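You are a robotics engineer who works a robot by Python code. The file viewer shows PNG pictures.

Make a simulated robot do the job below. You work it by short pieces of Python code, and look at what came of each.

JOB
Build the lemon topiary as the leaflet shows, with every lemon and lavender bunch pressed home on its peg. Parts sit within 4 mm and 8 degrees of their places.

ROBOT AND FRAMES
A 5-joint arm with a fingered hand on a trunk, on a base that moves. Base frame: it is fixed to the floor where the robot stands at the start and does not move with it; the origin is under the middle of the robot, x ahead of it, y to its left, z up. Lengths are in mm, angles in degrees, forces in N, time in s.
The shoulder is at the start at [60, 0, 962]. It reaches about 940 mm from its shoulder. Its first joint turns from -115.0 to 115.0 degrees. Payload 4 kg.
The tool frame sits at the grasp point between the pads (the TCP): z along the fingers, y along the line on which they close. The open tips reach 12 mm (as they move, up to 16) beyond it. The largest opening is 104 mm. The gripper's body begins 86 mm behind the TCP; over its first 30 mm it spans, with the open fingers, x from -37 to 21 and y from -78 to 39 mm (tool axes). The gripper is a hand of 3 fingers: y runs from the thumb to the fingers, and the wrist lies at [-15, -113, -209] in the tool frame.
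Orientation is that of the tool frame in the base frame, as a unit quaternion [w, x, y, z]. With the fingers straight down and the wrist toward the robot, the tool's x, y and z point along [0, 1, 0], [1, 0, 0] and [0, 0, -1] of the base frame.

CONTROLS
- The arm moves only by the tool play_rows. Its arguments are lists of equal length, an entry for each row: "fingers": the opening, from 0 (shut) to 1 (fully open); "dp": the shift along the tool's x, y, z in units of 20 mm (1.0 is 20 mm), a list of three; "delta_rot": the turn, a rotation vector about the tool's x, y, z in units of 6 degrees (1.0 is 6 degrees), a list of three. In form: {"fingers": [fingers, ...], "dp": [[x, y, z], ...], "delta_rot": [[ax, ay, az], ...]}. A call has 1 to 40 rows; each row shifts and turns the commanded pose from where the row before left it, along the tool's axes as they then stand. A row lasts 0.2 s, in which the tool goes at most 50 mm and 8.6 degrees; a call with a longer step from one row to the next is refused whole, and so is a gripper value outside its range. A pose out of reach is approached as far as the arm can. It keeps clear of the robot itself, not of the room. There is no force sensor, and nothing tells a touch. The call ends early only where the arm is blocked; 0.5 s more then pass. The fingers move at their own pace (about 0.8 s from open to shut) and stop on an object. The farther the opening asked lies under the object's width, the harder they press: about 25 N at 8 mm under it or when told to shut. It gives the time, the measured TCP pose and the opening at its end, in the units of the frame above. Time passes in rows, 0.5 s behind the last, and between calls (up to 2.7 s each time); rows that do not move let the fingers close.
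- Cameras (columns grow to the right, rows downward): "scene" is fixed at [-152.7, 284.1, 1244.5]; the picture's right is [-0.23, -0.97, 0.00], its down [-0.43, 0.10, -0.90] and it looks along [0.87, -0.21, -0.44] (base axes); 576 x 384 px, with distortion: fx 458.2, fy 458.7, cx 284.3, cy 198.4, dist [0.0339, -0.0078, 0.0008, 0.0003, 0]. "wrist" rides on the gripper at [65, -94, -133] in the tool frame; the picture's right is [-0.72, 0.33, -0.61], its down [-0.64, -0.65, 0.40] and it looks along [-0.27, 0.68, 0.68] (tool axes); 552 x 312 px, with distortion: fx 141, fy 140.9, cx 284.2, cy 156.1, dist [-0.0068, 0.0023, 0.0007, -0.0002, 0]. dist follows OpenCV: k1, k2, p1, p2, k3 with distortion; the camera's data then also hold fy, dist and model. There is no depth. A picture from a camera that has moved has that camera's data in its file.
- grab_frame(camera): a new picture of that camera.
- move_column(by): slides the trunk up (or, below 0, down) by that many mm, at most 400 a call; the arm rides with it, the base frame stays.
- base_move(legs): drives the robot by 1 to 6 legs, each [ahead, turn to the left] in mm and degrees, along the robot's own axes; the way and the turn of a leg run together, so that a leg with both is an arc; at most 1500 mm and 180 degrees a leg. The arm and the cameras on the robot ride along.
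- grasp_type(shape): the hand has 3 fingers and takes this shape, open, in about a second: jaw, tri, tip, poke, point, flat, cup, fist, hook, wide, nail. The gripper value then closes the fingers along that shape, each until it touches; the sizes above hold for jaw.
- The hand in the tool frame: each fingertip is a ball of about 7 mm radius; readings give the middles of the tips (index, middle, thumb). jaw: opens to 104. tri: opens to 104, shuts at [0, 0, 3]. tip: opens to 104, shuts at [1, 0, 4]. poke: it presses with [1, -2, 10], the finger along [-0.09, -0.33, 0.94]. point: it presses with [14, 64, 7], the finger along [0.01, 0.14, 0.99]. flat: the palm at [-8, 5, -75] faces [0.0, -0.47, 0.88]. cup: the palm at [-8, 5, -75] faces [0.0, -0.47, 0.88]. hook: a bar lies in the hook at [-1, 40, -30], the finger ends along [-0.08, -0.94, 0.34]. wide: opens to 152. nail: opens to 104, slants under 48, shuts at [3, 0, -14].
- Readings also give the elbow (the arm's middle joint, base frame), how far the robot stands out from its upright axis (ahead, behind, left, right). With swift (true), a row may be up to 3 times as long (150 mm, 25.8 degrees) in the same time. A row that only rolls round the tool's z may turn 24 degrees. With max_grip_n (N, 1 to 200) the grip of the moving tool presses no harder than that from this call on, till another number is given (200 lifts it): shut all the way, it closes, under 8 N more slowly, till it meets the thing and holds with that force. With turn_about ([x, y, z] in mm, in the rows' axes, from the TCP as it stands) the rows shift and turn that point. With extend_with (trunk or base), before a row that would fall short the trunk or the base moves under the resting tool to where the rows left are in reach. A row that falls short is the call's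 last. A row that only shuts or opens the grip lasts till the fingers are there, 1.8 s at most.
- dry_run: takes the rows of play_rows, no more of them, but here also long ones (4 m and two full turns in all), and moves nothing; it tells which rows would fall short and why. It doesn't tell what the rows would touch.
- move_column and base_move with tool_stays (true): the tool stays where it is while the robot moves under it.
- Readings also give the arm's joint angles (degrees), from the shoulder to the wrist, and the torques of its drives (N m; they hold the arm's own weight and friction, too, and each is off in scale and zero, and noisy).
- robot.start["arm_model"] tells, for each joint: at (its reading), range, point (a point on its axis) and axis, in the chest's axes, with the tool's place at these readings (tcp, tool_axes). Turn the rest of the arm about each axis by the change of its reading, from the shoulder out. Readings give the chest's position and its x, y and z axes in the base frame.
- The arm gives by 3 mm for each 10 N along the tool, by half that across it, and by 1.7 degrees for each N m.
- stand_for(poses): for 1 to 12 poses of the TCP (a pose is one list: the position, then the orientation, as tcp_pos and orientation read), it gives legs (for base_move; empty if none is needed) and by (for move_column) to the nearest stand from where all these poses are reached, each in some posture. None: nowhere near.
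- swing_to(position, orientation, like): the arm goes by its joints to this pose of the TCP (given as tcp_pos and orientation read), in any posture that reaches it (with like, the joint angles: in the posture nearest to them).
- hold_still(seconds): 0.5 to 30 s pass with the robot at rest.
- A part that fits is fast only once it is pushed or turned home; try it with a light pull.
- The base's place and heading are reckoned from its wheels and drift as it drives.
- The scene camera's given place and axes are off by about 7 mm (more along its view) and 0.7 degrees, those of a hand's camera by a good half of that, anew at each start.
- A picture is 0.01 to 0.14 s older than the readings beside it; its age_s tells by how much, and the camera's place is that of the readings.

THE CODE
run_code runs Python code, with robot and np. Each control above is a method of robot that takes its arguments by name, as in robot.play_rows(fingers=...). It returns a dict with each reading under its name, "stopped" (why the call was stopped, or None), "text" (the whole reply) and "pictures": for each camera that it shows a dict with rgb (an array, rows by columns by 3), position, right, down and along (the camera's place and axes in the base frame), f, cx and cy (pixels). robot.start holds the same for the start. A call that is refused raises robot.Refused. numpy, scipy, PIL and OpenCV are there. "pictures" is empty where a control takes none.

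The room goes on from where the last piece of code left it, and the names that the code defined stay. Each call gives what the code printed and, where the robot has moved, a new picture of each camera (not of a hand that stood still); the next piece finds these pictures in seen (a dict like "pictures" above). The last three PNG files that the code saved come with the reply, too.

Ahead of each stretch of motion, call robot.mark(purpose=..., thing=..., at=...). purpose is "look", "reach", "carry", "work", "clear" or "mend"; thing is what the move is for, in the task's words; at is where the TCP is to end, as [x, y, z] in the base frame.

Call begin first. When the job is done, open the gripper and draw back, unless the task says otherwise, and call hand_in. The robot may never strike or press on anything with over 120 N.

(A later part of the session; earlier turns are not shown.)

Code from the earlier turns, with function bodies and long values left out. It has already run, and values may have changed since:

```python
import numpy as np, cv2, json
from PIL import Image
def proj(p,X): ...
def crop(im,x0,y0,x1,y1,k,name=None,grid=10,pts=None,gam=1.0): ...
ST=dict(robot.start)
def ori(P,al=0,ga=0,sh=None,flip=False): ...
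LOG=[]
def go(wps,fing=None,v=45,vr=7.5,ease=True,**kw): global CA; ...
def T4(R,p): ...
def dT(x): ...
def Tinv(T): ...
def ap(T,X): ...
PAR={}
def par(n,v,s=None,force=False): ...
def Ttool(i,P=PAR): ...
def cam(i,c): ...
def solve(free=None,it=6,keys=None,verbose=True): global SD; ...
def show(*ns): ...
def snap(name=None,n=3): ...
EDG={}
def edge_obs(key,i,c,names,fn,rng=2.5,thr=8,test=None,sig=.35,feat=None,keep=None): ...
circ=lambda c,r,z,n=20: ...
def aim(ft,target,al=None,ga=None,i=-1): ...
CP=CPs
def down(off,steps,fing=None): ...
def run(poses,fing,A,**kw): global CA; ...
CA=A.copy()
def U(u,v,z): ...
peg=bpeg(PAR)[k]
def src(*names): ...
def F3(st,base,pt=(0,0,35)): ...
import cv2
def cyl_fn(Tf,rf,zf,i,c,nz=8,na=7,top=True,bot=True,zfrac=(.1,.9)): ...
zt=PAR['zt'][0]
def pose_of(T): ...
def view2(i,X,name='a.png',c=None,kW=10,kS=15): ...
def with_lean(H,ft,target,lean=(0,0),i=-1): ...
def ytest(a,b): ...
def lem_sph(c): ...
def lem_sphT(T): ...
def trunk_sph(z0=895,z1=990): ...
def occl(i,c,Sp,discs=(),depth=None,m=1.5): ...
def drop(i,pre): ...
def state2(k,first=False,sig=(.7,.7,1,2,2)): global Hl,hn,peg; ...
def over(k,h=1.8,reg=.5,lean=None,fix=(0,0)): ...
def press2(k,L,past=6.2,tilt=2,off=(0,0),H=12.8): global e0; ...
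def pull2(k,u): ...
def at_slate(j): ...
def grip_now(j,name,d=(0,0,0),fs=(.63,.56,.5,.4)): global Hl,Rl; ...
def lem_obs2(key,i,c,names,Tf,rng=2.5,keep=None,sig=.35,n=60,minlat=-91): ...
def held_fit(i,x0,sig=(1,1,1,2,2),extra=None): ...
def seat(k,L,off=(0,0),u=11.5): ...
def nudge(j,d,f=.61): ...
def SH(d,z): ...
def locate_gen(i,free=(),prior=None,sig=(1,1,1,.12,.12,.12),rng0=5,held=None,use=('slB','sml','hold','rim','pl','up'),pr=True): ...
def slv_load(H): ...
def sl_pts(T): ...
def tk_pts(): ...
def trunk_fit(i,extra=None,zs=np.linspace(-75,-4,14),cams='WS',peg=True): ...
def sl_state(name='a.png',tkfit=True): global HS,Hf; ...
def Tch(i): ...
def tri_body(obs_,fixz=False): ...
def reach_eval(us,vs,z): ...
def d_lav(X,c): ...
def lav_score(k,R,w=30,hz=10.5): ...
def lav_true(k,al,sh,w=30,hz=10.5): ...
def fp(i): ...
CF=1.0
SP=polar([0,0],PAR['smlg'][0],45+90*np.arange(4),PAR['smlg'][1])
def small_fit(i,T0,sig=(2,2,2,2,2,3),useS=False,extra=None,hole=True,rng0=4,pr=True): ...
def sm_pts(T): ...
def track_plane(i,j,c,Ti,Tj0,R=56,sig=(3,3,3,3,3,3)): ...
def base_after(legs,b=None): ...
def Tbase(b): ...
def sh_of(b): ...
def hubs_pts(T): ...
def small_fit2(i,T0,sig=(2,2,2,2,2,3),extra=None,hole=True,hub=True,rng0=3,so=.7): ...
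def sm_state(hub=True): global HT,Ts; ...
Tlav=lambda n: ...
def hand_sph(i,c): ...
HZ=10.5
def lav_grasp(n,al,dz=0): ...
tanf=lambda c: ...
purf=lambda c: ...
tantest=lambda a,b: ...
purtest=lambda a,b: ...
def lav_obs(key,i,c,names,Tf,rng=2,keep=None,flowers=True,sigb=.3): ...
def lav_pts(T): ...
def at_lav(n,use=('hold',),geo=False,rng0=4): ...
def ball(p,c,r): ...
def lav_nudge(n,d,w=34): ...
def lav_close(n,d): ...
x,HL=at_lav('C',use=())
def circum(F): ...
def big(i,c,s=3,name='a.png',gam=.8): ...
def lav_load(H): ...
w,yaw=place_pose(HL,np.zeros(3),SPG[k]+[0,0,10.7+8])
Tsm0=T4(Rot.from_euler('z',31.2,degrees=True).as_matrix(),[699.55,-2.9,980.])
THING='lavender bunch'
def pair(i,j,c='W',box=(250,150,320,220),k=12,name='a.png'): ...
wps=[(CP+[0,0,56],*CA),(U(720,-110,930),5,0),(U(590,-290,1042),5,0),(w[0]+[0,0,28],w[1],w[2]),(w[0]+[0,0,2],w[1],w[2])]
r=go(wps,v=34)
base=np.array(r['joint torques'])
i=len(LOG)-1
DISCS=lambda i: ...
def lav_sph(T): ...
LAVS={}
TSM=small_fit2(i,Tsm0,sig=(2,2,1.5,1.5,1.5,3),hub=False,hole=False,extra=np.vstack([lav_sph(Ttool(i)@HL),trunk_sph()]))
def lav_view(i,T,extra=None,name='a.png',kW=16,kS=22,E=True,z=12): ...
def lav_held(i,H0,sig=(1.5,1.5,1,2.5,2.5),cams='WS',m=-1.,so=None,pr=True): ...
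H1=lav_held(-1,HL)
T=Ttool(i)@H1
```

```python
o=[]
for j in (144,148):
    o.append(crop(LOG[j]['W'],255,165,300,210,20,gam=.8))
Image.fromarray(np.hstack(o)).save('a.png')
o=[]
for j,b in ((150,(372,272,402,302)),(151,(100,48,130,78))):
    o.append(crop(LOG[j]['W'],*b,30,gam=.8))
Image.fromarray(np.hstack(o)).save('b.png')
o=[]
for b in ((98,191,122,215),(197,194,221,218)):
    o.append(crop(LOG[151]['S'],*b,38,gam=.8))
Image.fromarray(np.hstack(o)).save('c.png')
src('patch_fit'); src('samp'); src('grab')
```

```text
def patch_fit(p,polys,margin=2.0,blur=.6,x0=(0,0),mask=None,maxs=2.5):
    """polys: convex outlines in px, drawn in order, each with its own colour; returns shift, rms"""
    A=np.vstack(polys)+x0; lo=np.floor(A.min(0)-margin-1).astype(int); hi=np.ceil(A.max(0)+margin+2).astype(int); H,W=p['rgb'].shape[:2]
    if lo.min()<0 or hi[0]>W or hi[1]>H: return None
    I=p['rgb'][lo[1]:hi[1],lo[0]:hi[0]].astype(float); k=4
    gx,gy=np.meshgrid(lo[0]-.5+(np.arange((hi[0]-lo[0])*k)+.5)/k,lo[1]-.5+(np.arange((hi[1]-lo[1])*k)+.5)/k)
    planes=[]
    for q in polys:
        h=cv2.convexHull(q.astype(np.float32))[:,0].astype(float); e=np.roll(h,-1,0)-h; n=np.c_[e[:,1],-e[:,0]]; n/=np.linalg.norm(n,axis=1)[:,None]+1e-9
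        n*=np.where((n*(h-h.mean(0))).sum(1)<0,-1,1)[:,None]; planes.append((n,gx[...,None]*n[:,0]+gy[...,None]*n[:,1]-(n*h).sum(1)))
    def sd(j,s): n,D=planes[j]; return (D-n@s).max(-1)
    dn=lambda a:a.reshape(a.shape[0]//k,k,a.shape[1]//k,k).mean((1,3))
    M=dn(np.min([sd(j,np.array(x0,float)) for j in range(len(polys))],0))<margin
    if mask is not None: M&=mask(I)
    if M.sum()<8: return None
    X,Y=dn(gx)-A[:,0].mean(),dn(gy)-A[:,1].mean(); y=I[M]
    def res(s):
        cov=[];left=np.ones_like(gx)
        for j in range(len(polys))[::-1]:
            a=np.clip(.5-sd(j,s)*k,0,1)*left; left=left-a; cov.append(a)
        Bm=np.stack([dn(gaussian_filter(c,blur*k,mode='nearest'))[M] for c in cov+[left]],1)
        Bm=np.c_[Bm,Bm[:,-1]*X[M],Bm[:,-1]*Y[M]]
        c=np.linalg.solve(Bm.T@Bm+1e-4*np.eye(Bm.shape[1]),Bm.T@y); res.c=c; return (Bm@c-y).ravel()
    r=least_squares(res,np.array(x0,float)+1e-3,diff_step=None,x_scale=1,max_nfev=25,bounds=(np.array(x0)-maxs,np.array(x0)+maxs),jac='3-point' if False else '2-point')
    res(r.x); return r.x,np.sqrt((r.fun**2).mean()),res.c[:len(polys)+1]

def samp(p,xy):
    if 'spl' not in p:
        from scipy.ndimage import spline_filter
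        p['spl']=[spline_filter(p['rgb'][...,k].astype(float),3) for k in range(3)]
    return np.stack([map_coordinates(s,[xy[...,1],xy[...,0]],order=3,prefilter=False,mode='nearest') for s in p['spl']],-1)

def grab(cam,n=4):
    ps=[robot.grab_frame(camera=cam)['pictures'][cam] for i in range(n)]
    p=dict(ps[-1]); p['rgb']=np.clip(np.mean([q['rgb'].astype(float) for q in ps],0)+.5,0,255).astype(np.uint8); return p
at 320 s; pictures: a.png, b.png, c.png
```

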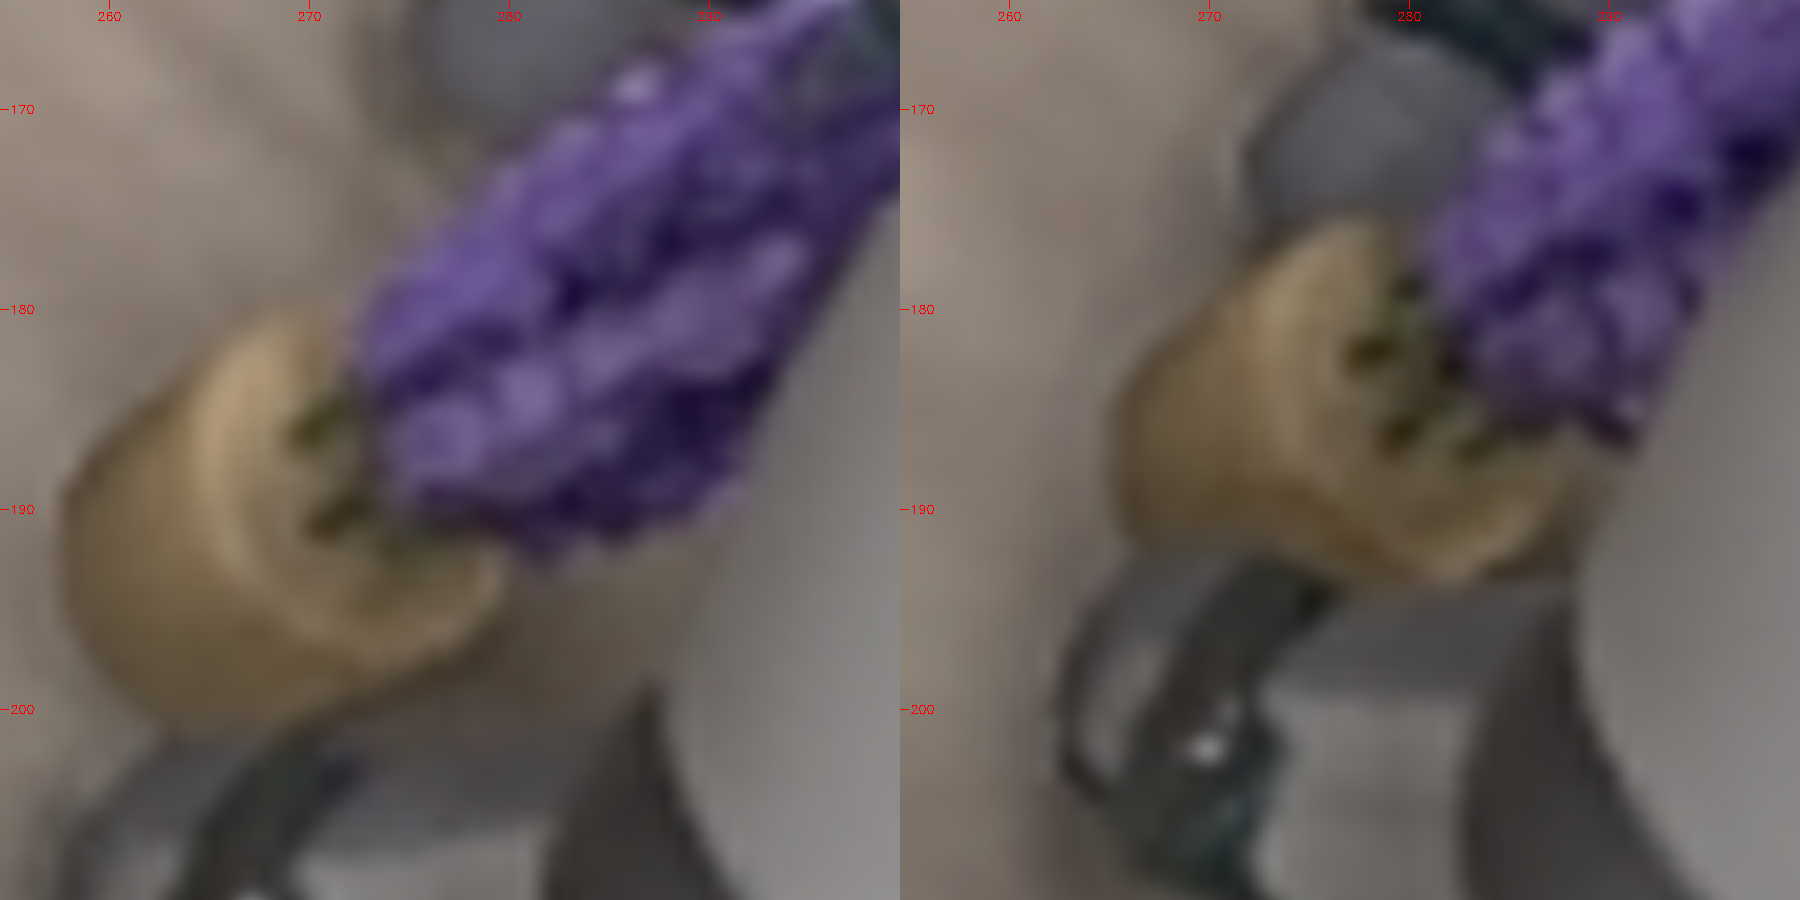

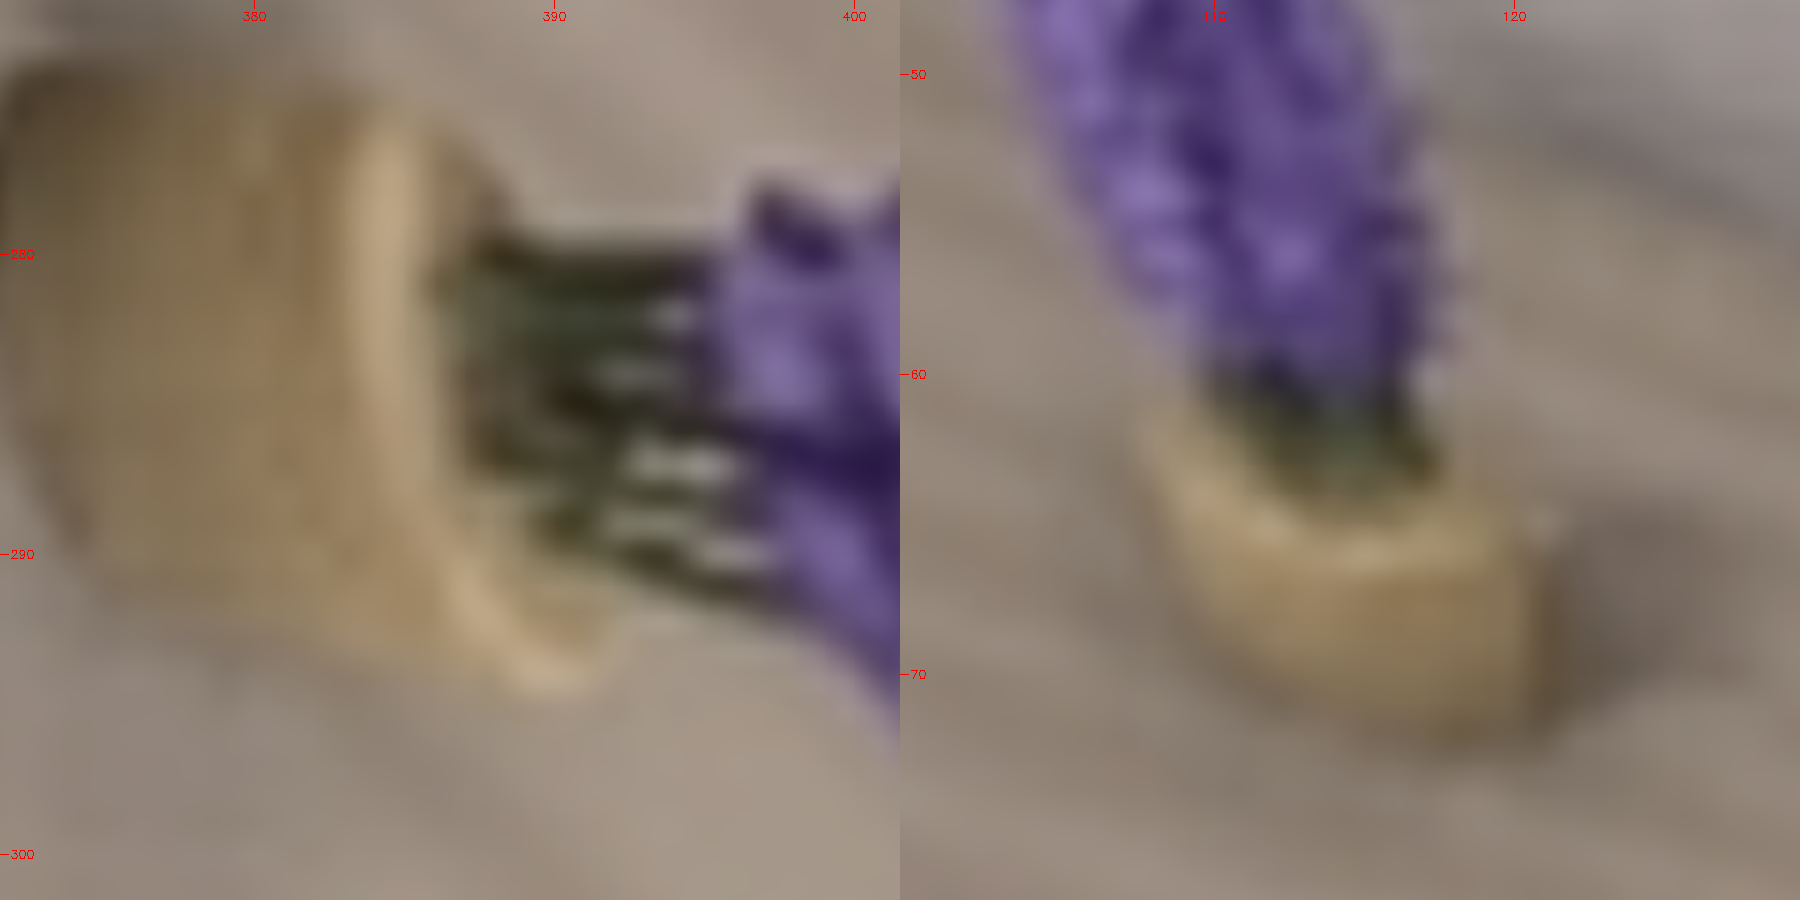

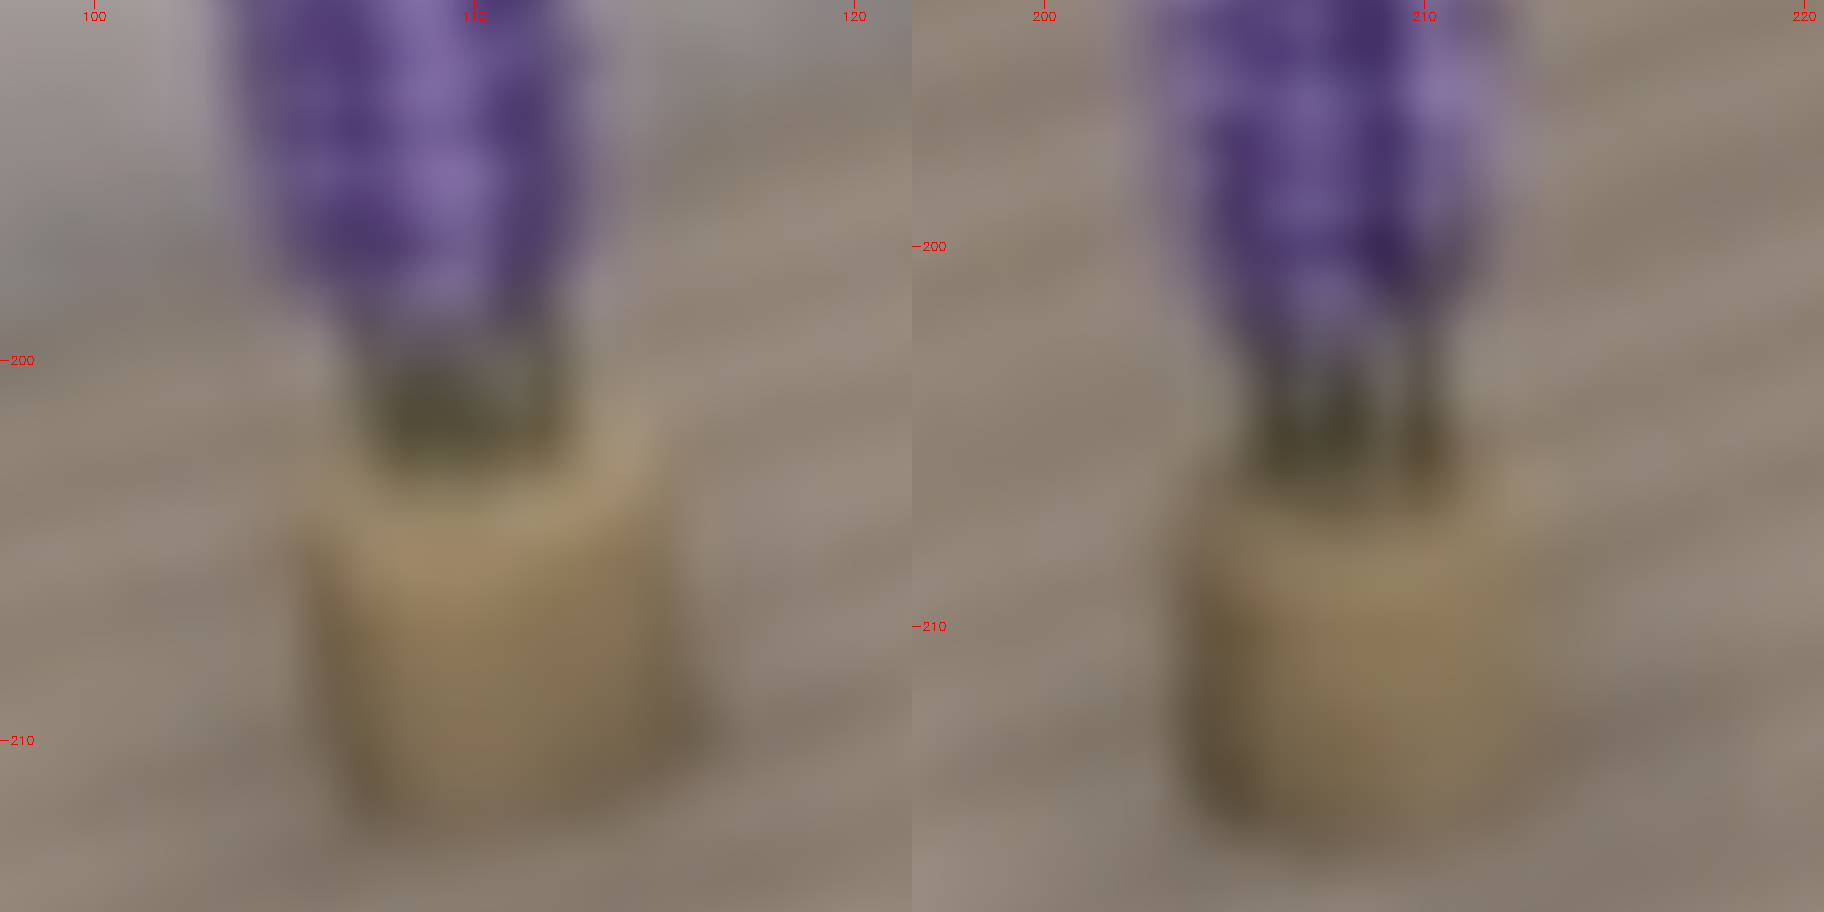

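```python
par('lg',[10.8,17.6],[.5,1.],force=True)
tan2=lambda a,b:a[0]>a[1]>a[2] and tanf(a)>45 and tanf(b)<tanf(a)-15
def lav_obs2(key,i,c,names,Tf,rng=1.5,keep=None,sig=.3,thr=5):
    i=i%len(LOG); T=Tf(PAR); fl=np.array([np.r_[ap(T,[0,0,z]),r] for z,r in((22,6),(30,9),(38,11),(46,11),(54,11),(62,10))]); kf=occl(i,c,fl,m=.7)
    k2=lambda u,X:kf(u,X)&(keep(u,X) if keep else True)
    a=edge_obs(key+'b',i,c,names+['lg'],cyl_fn(Tf,lambda P:P['lg'][0],lambda P:(0,P['lg'][1]),i,c,nz=7,na=17,top=False,zfrac=(.08,.85)),rng=rng,thr=thr,test=tan2,feat=None,sig=sig,keep=k2)
    b=edge_obs(key+'r',i,c,names+['lg'],cyl_fn(Tf,lambda P:P['lg'][0],lambda P:(P['lg'][1]-2,P['lg'][1]-.4),i,c,nz=1,na=11,bot=False),rng=rng,thr=thr,test=tan2,feat=None,sig=sig*1.3,keep=k2)
    return a,b
def lav_pts(T): return ap(T,np.vstack([circ([0,0],PAR['lg'][0],0,20),circ([0,0],PAR['lg'][0],PAR['lg'][1],20),circ([0,0],9,66,10),[[0,0,0]]]))
for j in (144,145,147,148):
    par('lv',PAR['lavC'][:2].copy(),[4,4],force=True); Tf=lambda P:T4(np.eye(3),[P['lv'][0],P['lv'][1],zt])
    for it in range(3):
        lav_obs('lv',j,'W',['lv'],Tf,rng=3,keep=occl(j,'W',hand_sph(j,'W'),m=0)); solve(['lv'],verbose=False)
    drop(j,'lv'); a=PAR['lv'].copy(); par('lg',[10.8,17.6],[.5,1.],force=True)
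    for it in range(3):
        o=lav_obs2('lh',j,'W',['lv'],Tf,rng=1.3,keep=occl(j,'W',hand_sph(j,'W'),m=-1)); solve(['lv','lg'],verbose=False)
    print(j,o,a,PAR['lv'],PAR['lg'],PAR['n%d'%j],ap(Tinv(Ttool(j)),[*PAR['lv'],zt+HZ]))
    if j in(144,148): lav_view(j,Tf(PAR),name='a.png' if j==144 else 'b.png',kW=22)
    drop(j,'lh')
```

```text
144 (30, 3) [683.8 415.8] [682.8 416. ] [10.8 18.2] [2.  1.  1.5 0.  0.  0. ] [ 0.9 -6.6 11.4]
Traceback (most recent call last):
  File "code282", line 14, in <module>
    lav_obs('lv',j,'W',['lv'],Tf,rng=3,keep=occl(j,'W',hand_sph(j,'W'),m=0)); solve(['lv'],verbose=False)
                                                                              ~~~~~^^^^^^^^^^^^^^^^^^^^^^
  File "code15", line 65, in solve
    if np.abs(dx).max()<.01: break
       ~~~~~~~~~~~~~~^^
ValueError: zero-size array to reduction operation maximum which has no identity
at 320 s; pictures: a.png
```

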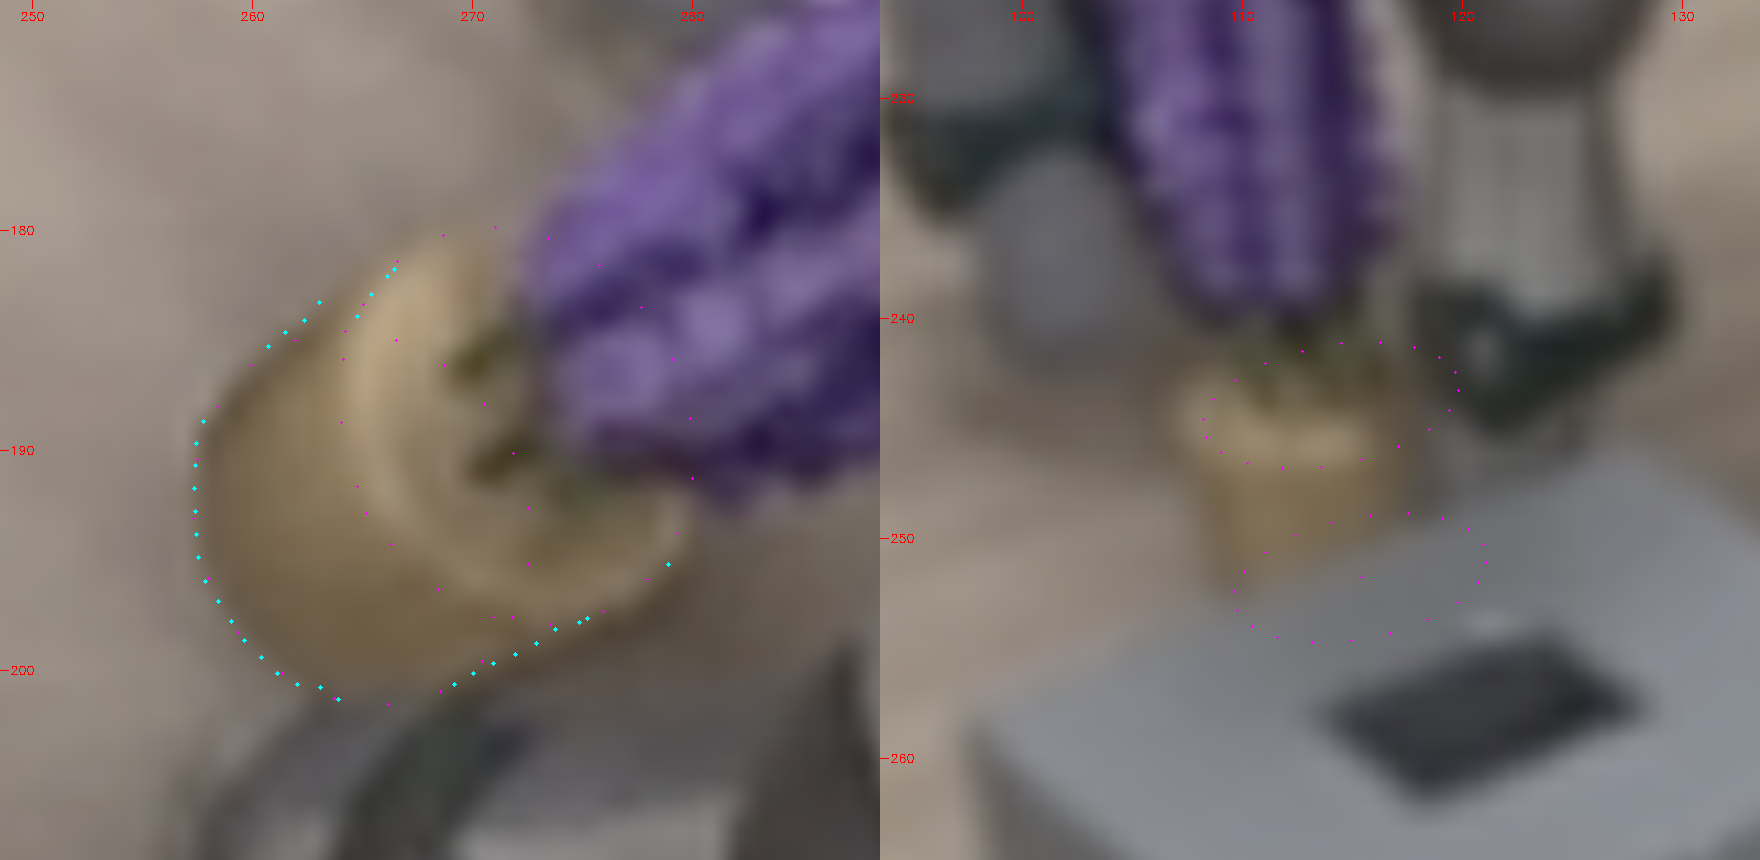

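```python
for j in (144,145): drop(j,'lh'); drop(j,'lv')
par('lg',[10.85,18.0],[.01,.01],force=True)
def lav_held(i,H0,sig=(1.5,1.5,1,2.5,2.5),cams='WS',m=-1.,so=None,pr=True,tips=True,rng0=2.5):
    """H: bunch's bottom frame in the tool; turned about the grasp height"""
    i=i%len(LOG); n='lh%d'%i; par(n,np.zeros(6),list(sig)+[.01],force=True); G=T4(np.eye(3),[0,0,HZ]); so=PAR['so'].copy() if so is None else so
    par('so2',so,[.35]*3,force=True); Tt=Ttool(i)
    Hf=lambda P:H0@G@dT(P[n])@Tinv(G); Tf={'W':lambda P:Tt@Hf(P),'S':lambda P:T4(np.eye(3),P['so2'])@Tt@Hf(P)}
    for it in range(4):
        o=[]
        for c in cams:
            kp=occl(i,c,hand_sph(i,c),m=m); nm=[n]+(['so2'] if c=='S' else []); rg=(rng0 if c=='W' else 1.6) if it==0 else 1.2
            o.append(lav_obs2('lh',i,c,nm,Tf[c],rng=rg,keep=kp,sig=.35)+(edge_obs('lhf',i,c,nm+['lvg'],cyl_fn(Tf[c],lambda P:P['lvg'][3],lambda P:(33,58),i,c,nz=8,top=False,bot=False,zfrac=(0,1)),rng=rg+1,thr=6,test=purtest,feat=purf,sig=1.5,keep=kp),))
        solve([n,'so2'],verbose=False)
    H=Hf(PAR)
    if pr: print(o,PAR['so2'],end=' '); show(n); print('grasp point in tool',ap(H,[0,0,HZ]),'axis',np.degrees(H[:2,2]),'tips',circum(np.array(LOG[i]['st']['fingertips'])))
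    lav_view(i,Tt@H,ap(TSM,SP)); drop(i,'lh'); return H
i=len(LOG)-1
for cams in ('W','WS'):
    H1=lav_held(-1,HL,cams=cams,sig=(2,2,1.5,2.5,2.5),m=-2)
    T=Ttool(i)@H1; print(ap(T,[0,0,0])-ap(TSM,SP[2]),np.degrees(T[:2,2]))
```

```text
[(13, 2, 7)] [ 0.3 -0.4  0. ] lh151 [-2.39, -1.39, -1.16, -1.38, -0.35, -0.0] +- [0.9, 0.25, 1.34, 0.94, 2.34, 0.01]
grasp point in tool [-4.9  0.4  5.4] axis [6.5 0.8] tips (array([-2.8,  0.4]), np.float64(16.6))
[-0.9  2.9 10.8] [0.5 1.1]
[(13, 2, 7), (14, 4, 8)] [ 0.2 -0.5  0. ] lh151 [-2.81, -1.51, -0.76, -0.89, -2.21, -0.0] +- [0.53, 0.2, 0.53, 0.81, 1.91, 0.01]
grasp point in tool [-4.7  0.   5. ] axis [ 7.2 -1. ] tips (array([-2.8,  0.4]), np.float64(16.6))
[-1.   2.9 11.2] [-1.3  1.9]
at 320 s; pictures: a.png
```

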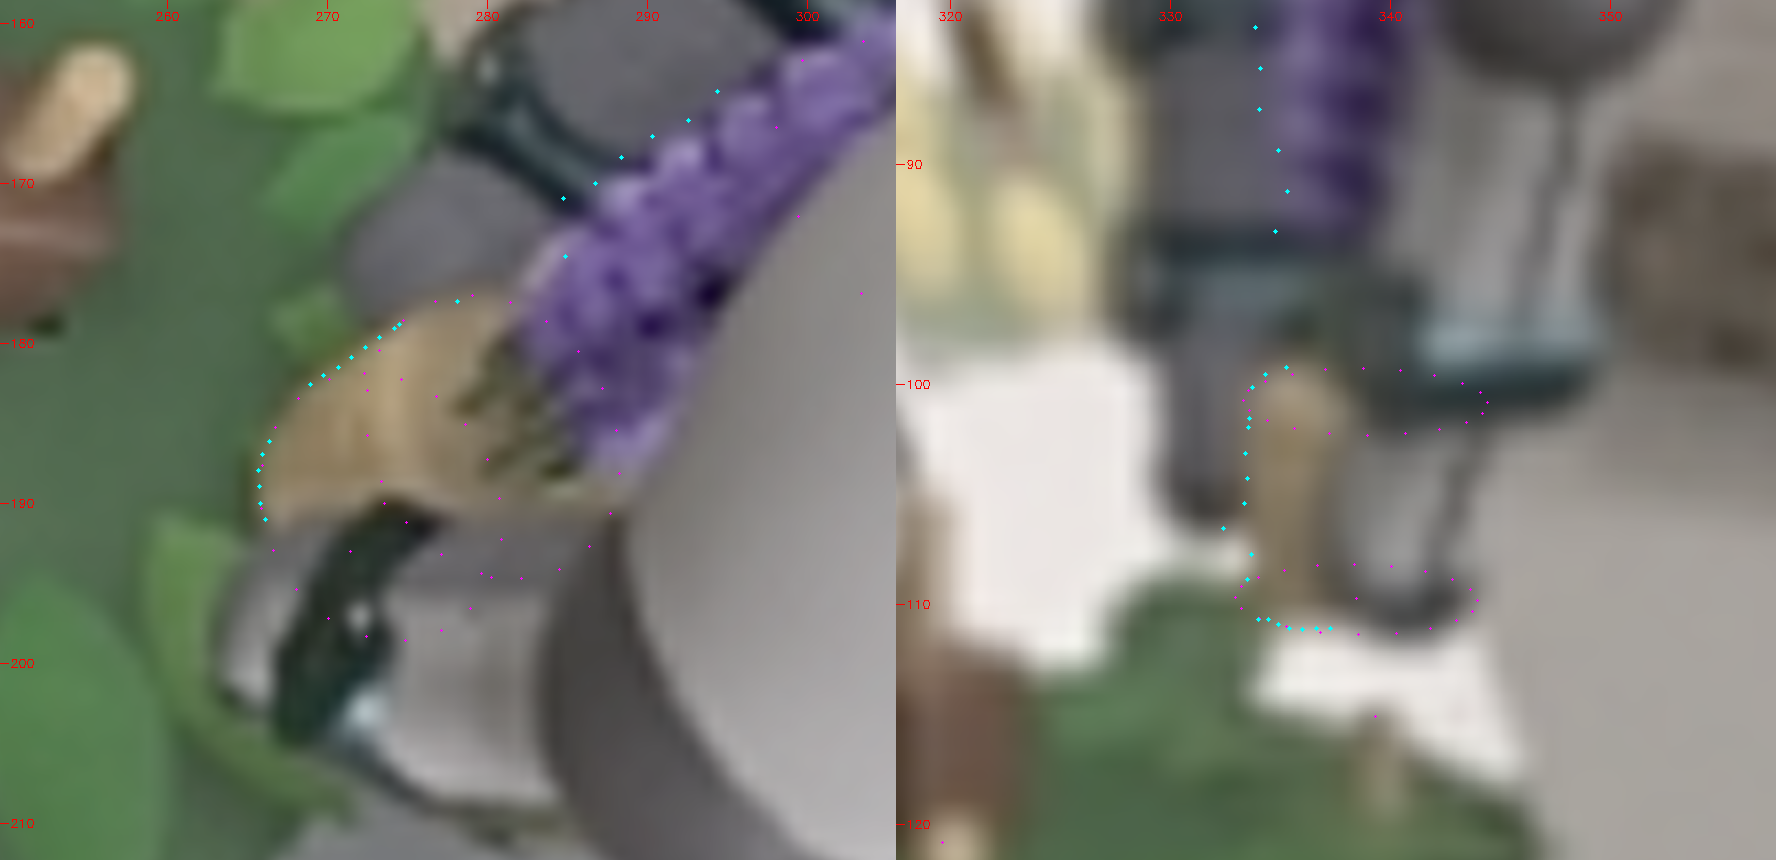

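```python
HL=H1
def others(): return [lav_sph(T) for T in LAVS.values()]
def lstate(k,first=False,sig=(.7,.7,.7,1.5,1.5),cams='WS',tsig=(1,1,1,1.5,1.5,1.5),use=('rim','pl','up')):
    global HL,TSM,peg
    i=len(LOG)-1
    locate_gen(i,prior=np.zeros(6) if first else PAR['n%d'%(i-1)].copy(),sig=(2.5,2.5,2,.25,.25,.3) if first else (1,1,1,.08,.08,.08),use=use,held=lambda i:np.vstack([lav_sph(Ttool(i)@HL)]+others()))
    TSM=small_fit2(i,TSM,sig=tsig,hub=False,hole=False,extra=np.vstack([lav_sph(Ttool(i)@HL),trunk_sph()]+others()))
    HL=lav_held(i,HL,sig=sig,m=-2,cams=cams,rng0=2)
    T=Ttool(i)@HL; peg=ap(TSM,SP[k]); L=ap(Tinv(TSM),T[:3,3])-SP[k]
    print('HOLE - PEG',T[:3,3]-peg,'in tier',L,'lean',np.degrees(T[:2,2]),'tier',pose_of(TSM),'peg',peg,'F',F3(ST,base,(0,0,5))[0]); return L
def lover(k,h=2,reg=.4,lean=None,fix=(0,0)):
    ft=HL[:3,3]; e=np.array(ST['tcp_pos'])-CP; tg=peg+[fix[0],fix[1],h]
    w=aim(ft,tg) if lean is None else with_lean(HL,ft,tg,lean)[0]
    P=w[0]+reg*e*[1,1,0]; print('shift',P-CP,np.array(w[1:])-CA); Pm=P.copy(); Pm[2]=(P[2]+CP[2])/2
    run([(Pm,ori(Pm,*w[1:])),(P,ori(P,*w[1:]))],CF,w[1:]); snap('over peg'); return lstate(k)
peg=ap(TSM,SP[2])
L=lover(2,h=2.5,reg=.3,fix=(0,.3))
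```

```text
shift [ 0.8 -2.1 -8.7] [0. 0.]
t 321.0 stop None tcp [ 691.3  -35.8 1006.6] err [ 0.8  1.2 -0.5] rot err [0.12, -0.2, -0.1] w 13.5 q [-64.3, 7.6, 0.0, 107.9, 0.0, 26.6, 8.7] chest [128.3, -74.3, 999.2]
{'rim': 54, 'pl': [0, 25, 0, 0, 30, 23], 'up': [31, 0, 0, 29]} n152 [4.45, 1.1, 0.12, 0.14, -0.18, -0.12] +- [0.21, 0.21, 0.38, 0.06, 0.06, 0.07]
(54, 0) 73 0 [(0, 7, [0.0, -0.0]), (1, 7, [-0.2, 0.1]), (3, 7, [-0.0, -0.2])] [ 0.3 -0.6 -0.1] ts152 [0.02, -0.28, 0.19, 0.33, -0.3, 0.26] +- [0.16, 0.11, 0.32, 0.18, 0.16, 0.4]
[(12, 3, 8), (11, 3, 8)] [ 0.2 -0.6 -0.2] lh152 [0.69, 0.03, -0.21, -1.05, -1.8, 0.0] +- [0.4, 0.18, 0.43, 0.73, 1.33, 0.01]
grasp point in tool [-5.1  0.6  5.2] axis [ 9.1 -1.8] tips (array([-2.8,  0.4]), np.float64(16.6))
HOLE - PEG [0.7 0.6 1.1] in tier [1.  0.2 1.1] lean [-2.1  3.9] tier {'top': array([699.6,  -2. , 980. ]), 'lean': array([-0.1, -0.5]), 'yaw': 31.5} peg [689.7 -43.1 990.3] F [-0.3  0.1  0.6]
at 321 s; pictures: scene, wrist, a.png
```

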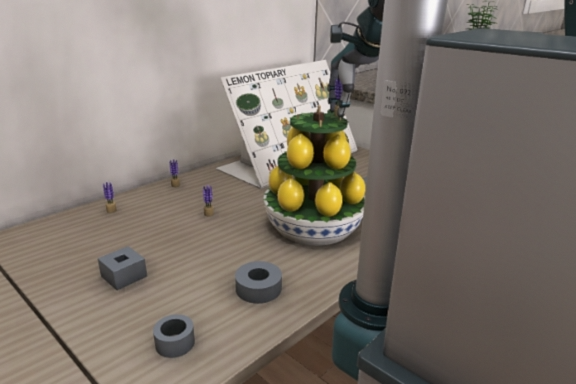

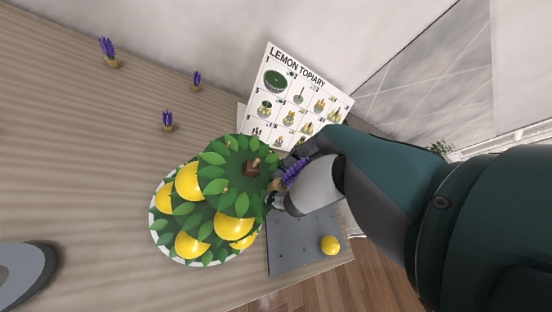

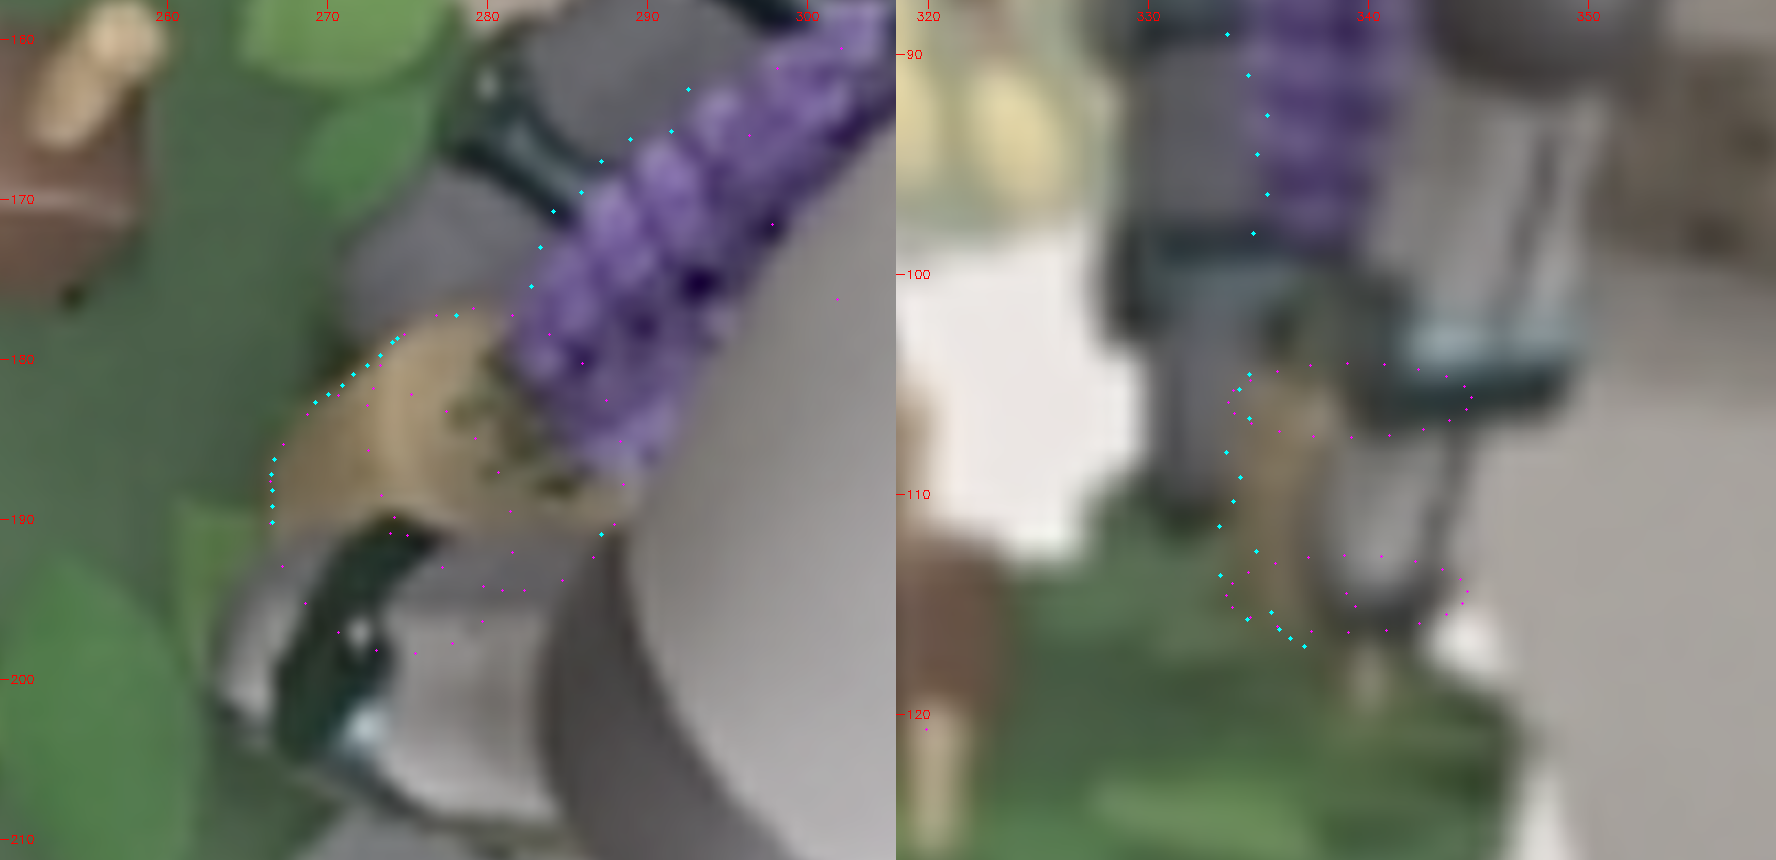

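```python
down((-.6,-.7),[1.2,3.5,7]); snap('entered'); L=lstate(2)
```

```text
t 322.0 stop None tcp [689.3 -36.6 999.7] err [-0.6  1.1 -0.4] rot err [0.12, -0.2, -0.03] w 13.5 q [-64.2, 7.9, 0.0, 108.7, 0.0, 25.5, 8.7] chest [128.4, -74.3, 999.2]
{'rim': 50, 'pl': [0, 25, 0, 0, 31, 23], 'up': [30, 0, 0, 31]} n153 [3.8, 1.47, -0.89, 0.17, -0.24, -0.11] +- [0.2, 0.2, 0.38, 0.06, 0.06, 0.07]
(55, 0) 69 0 [(0, 7, [0.1, -0.1]), (1, 7, [-0.1, 0.1]), (3, 7, [-0.2, -0.1])] [ 0.2 -0.7  0.1] ts153 [0.11, 0.46, -0.24, -0.46, 0.28, 0.05] +- [0.16, 0.1, 0.31, 0.19, 0.16, 0.39]
[(12, 2, 8), (10, 2, 8)] [ 0.2 -0.8  0.2] lh153 [0.02, -0.07, 0.33, 1.05, 0.0, 0.0] +- [0.4, 0.19, 0.45, 0.71, 1.36, 0.01]
grasp point in tool [-5.1  0.6  4.9] axis [ 8.2 -2.4] tips (array([-2.8,  0.4]), np.float64(16.6))
HOLE - PEG [-0.1 -0.3 -4.8] in tier [-0.3 -0.2 -4.8] lean [-2.7  3.1] tier {'top': array([699.5,  -1.5, 979.7]), 'lean': array([-0.1,  0. ]), 'yaw': 31.5} peg [689.6 -42.6 990.4] F [-0.7 -1.   0.8]
at 322 s; pictures: scene, wrist, a.png
```

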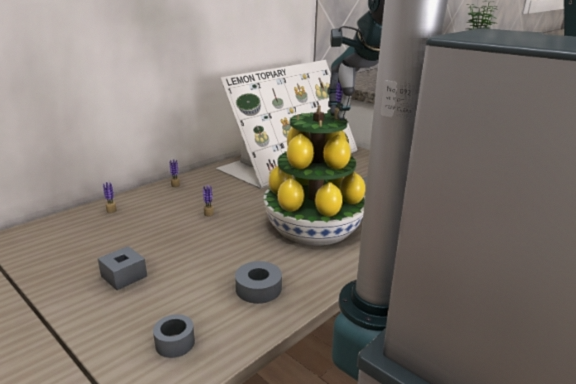

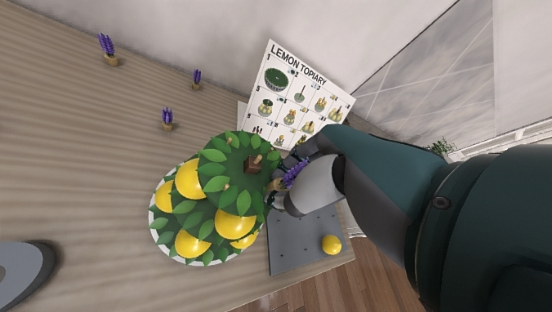

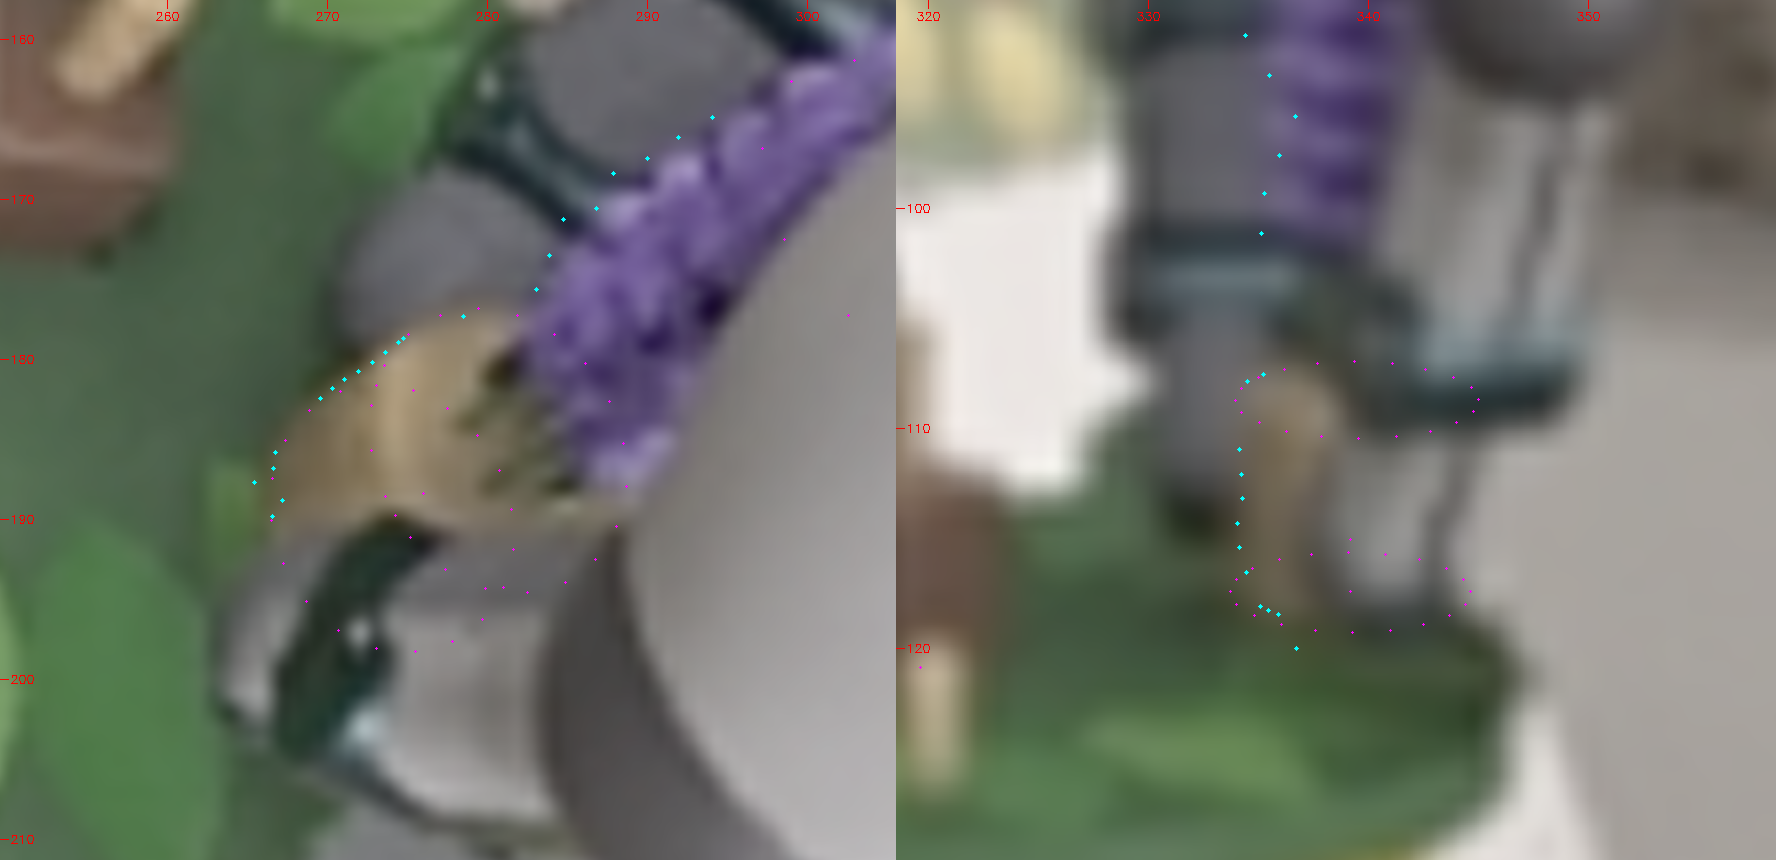

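```python
def lpress(k,L,past=6,tilt=1.5,off=(0,0),H=10.7):
    global e0
    D=H+L[2]+tilt+past; e0=(np.array(ST['tcp_pos'])-CP)[2]
    robot.mark(purpose='work',thing=THING,at=(CP-[0,0,H+L[2]]).round(1).tolist())
    r=down(off,[D*.25,D*.5,D*.7,D*.87,D]); snap('pressed'); L=lstate(k,sig=(1,1,2,2.5,2.5)); print('give',round((np.array(r['tcp_pos'])-CP)[2]-e0,1),r['fingertips']); return L
def lpull(k,u):
    r=down([0,0],[-u*.4,-u*.75,-u]); snap('pulled'); L=lstate(k,sig=(1,1,2,2,2),tsig=(1.5,1.5,2,2,2,2)); print('give',round((np.array(r['tcp_pos'])-CP)[2]-e0,1),r['fingertips']); return L
L=lpress(2,L)
```

```text
t 323.3 stop None tcp [691.2 -37.9 993.4] err [ 1.3 -0.2  6.6] rot err [0.12, -0.36, -0.04] w 14.0 q [-64.1, 8.6, 0.0, 109.1, 0.0, 24.6, 8.6] chest [127.1, -74.1, 999.4]
{'rim': 50, 'pl': [0, 25, 0, 0, 31, 22], 'up': [30, 0, 0, 30]} n154 [4.82, 0.18, -0.29, 0.27, -0.37, -0.1] +- [0.2, 0.2, 0.37, 0.06, 0.06, 0.06]
(57, 0) 65 0 [(0, 7, [0.1, 0.1]), (1, 7, [0.2, 0.1])] [-0.1 -1.5  0.1] ts154 [-0.8, -1.38, 0.42, 1.31, -1.46, -1.39] +- [0.15, 0.1, 0.29, 0.21, 0.16, 0.44]
[(12, 2, 8), (8, 3, 8)] [-0.  -1.4  0.1] lh154 [0.67, -1.06, 1.51, 1.64, -0.25, 0.0] +- [0.54, 0.21, 0.72, 0.82, 2.22, 0.01]
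grasp point in tool [-6.2  0.4  3.2] axis [ 7.1 -3.6] tips (array([-3.4, -0.5]), np.float64(17.2))
HOLE - PEG [ 1.2 -0.4 -9. ] in tier [ 0.6 -1.1 -9. ] lean [-3.8  2.2] tier {'top': array([699.5,  -3.1, 980.2]), 'lean': array([-0.7, -1.9]), 'yaw': 30.1} peg [688.6 -44.2 989.4] F [ 3.2 -1.1 12. ]
give 7.1 [[6.5, 13.5, 4.8], [-11.2, 14.8, 4.0], [1.5, -17.0, 3.0]]
at 323 s; pictures: scene, wrist, a.png
```

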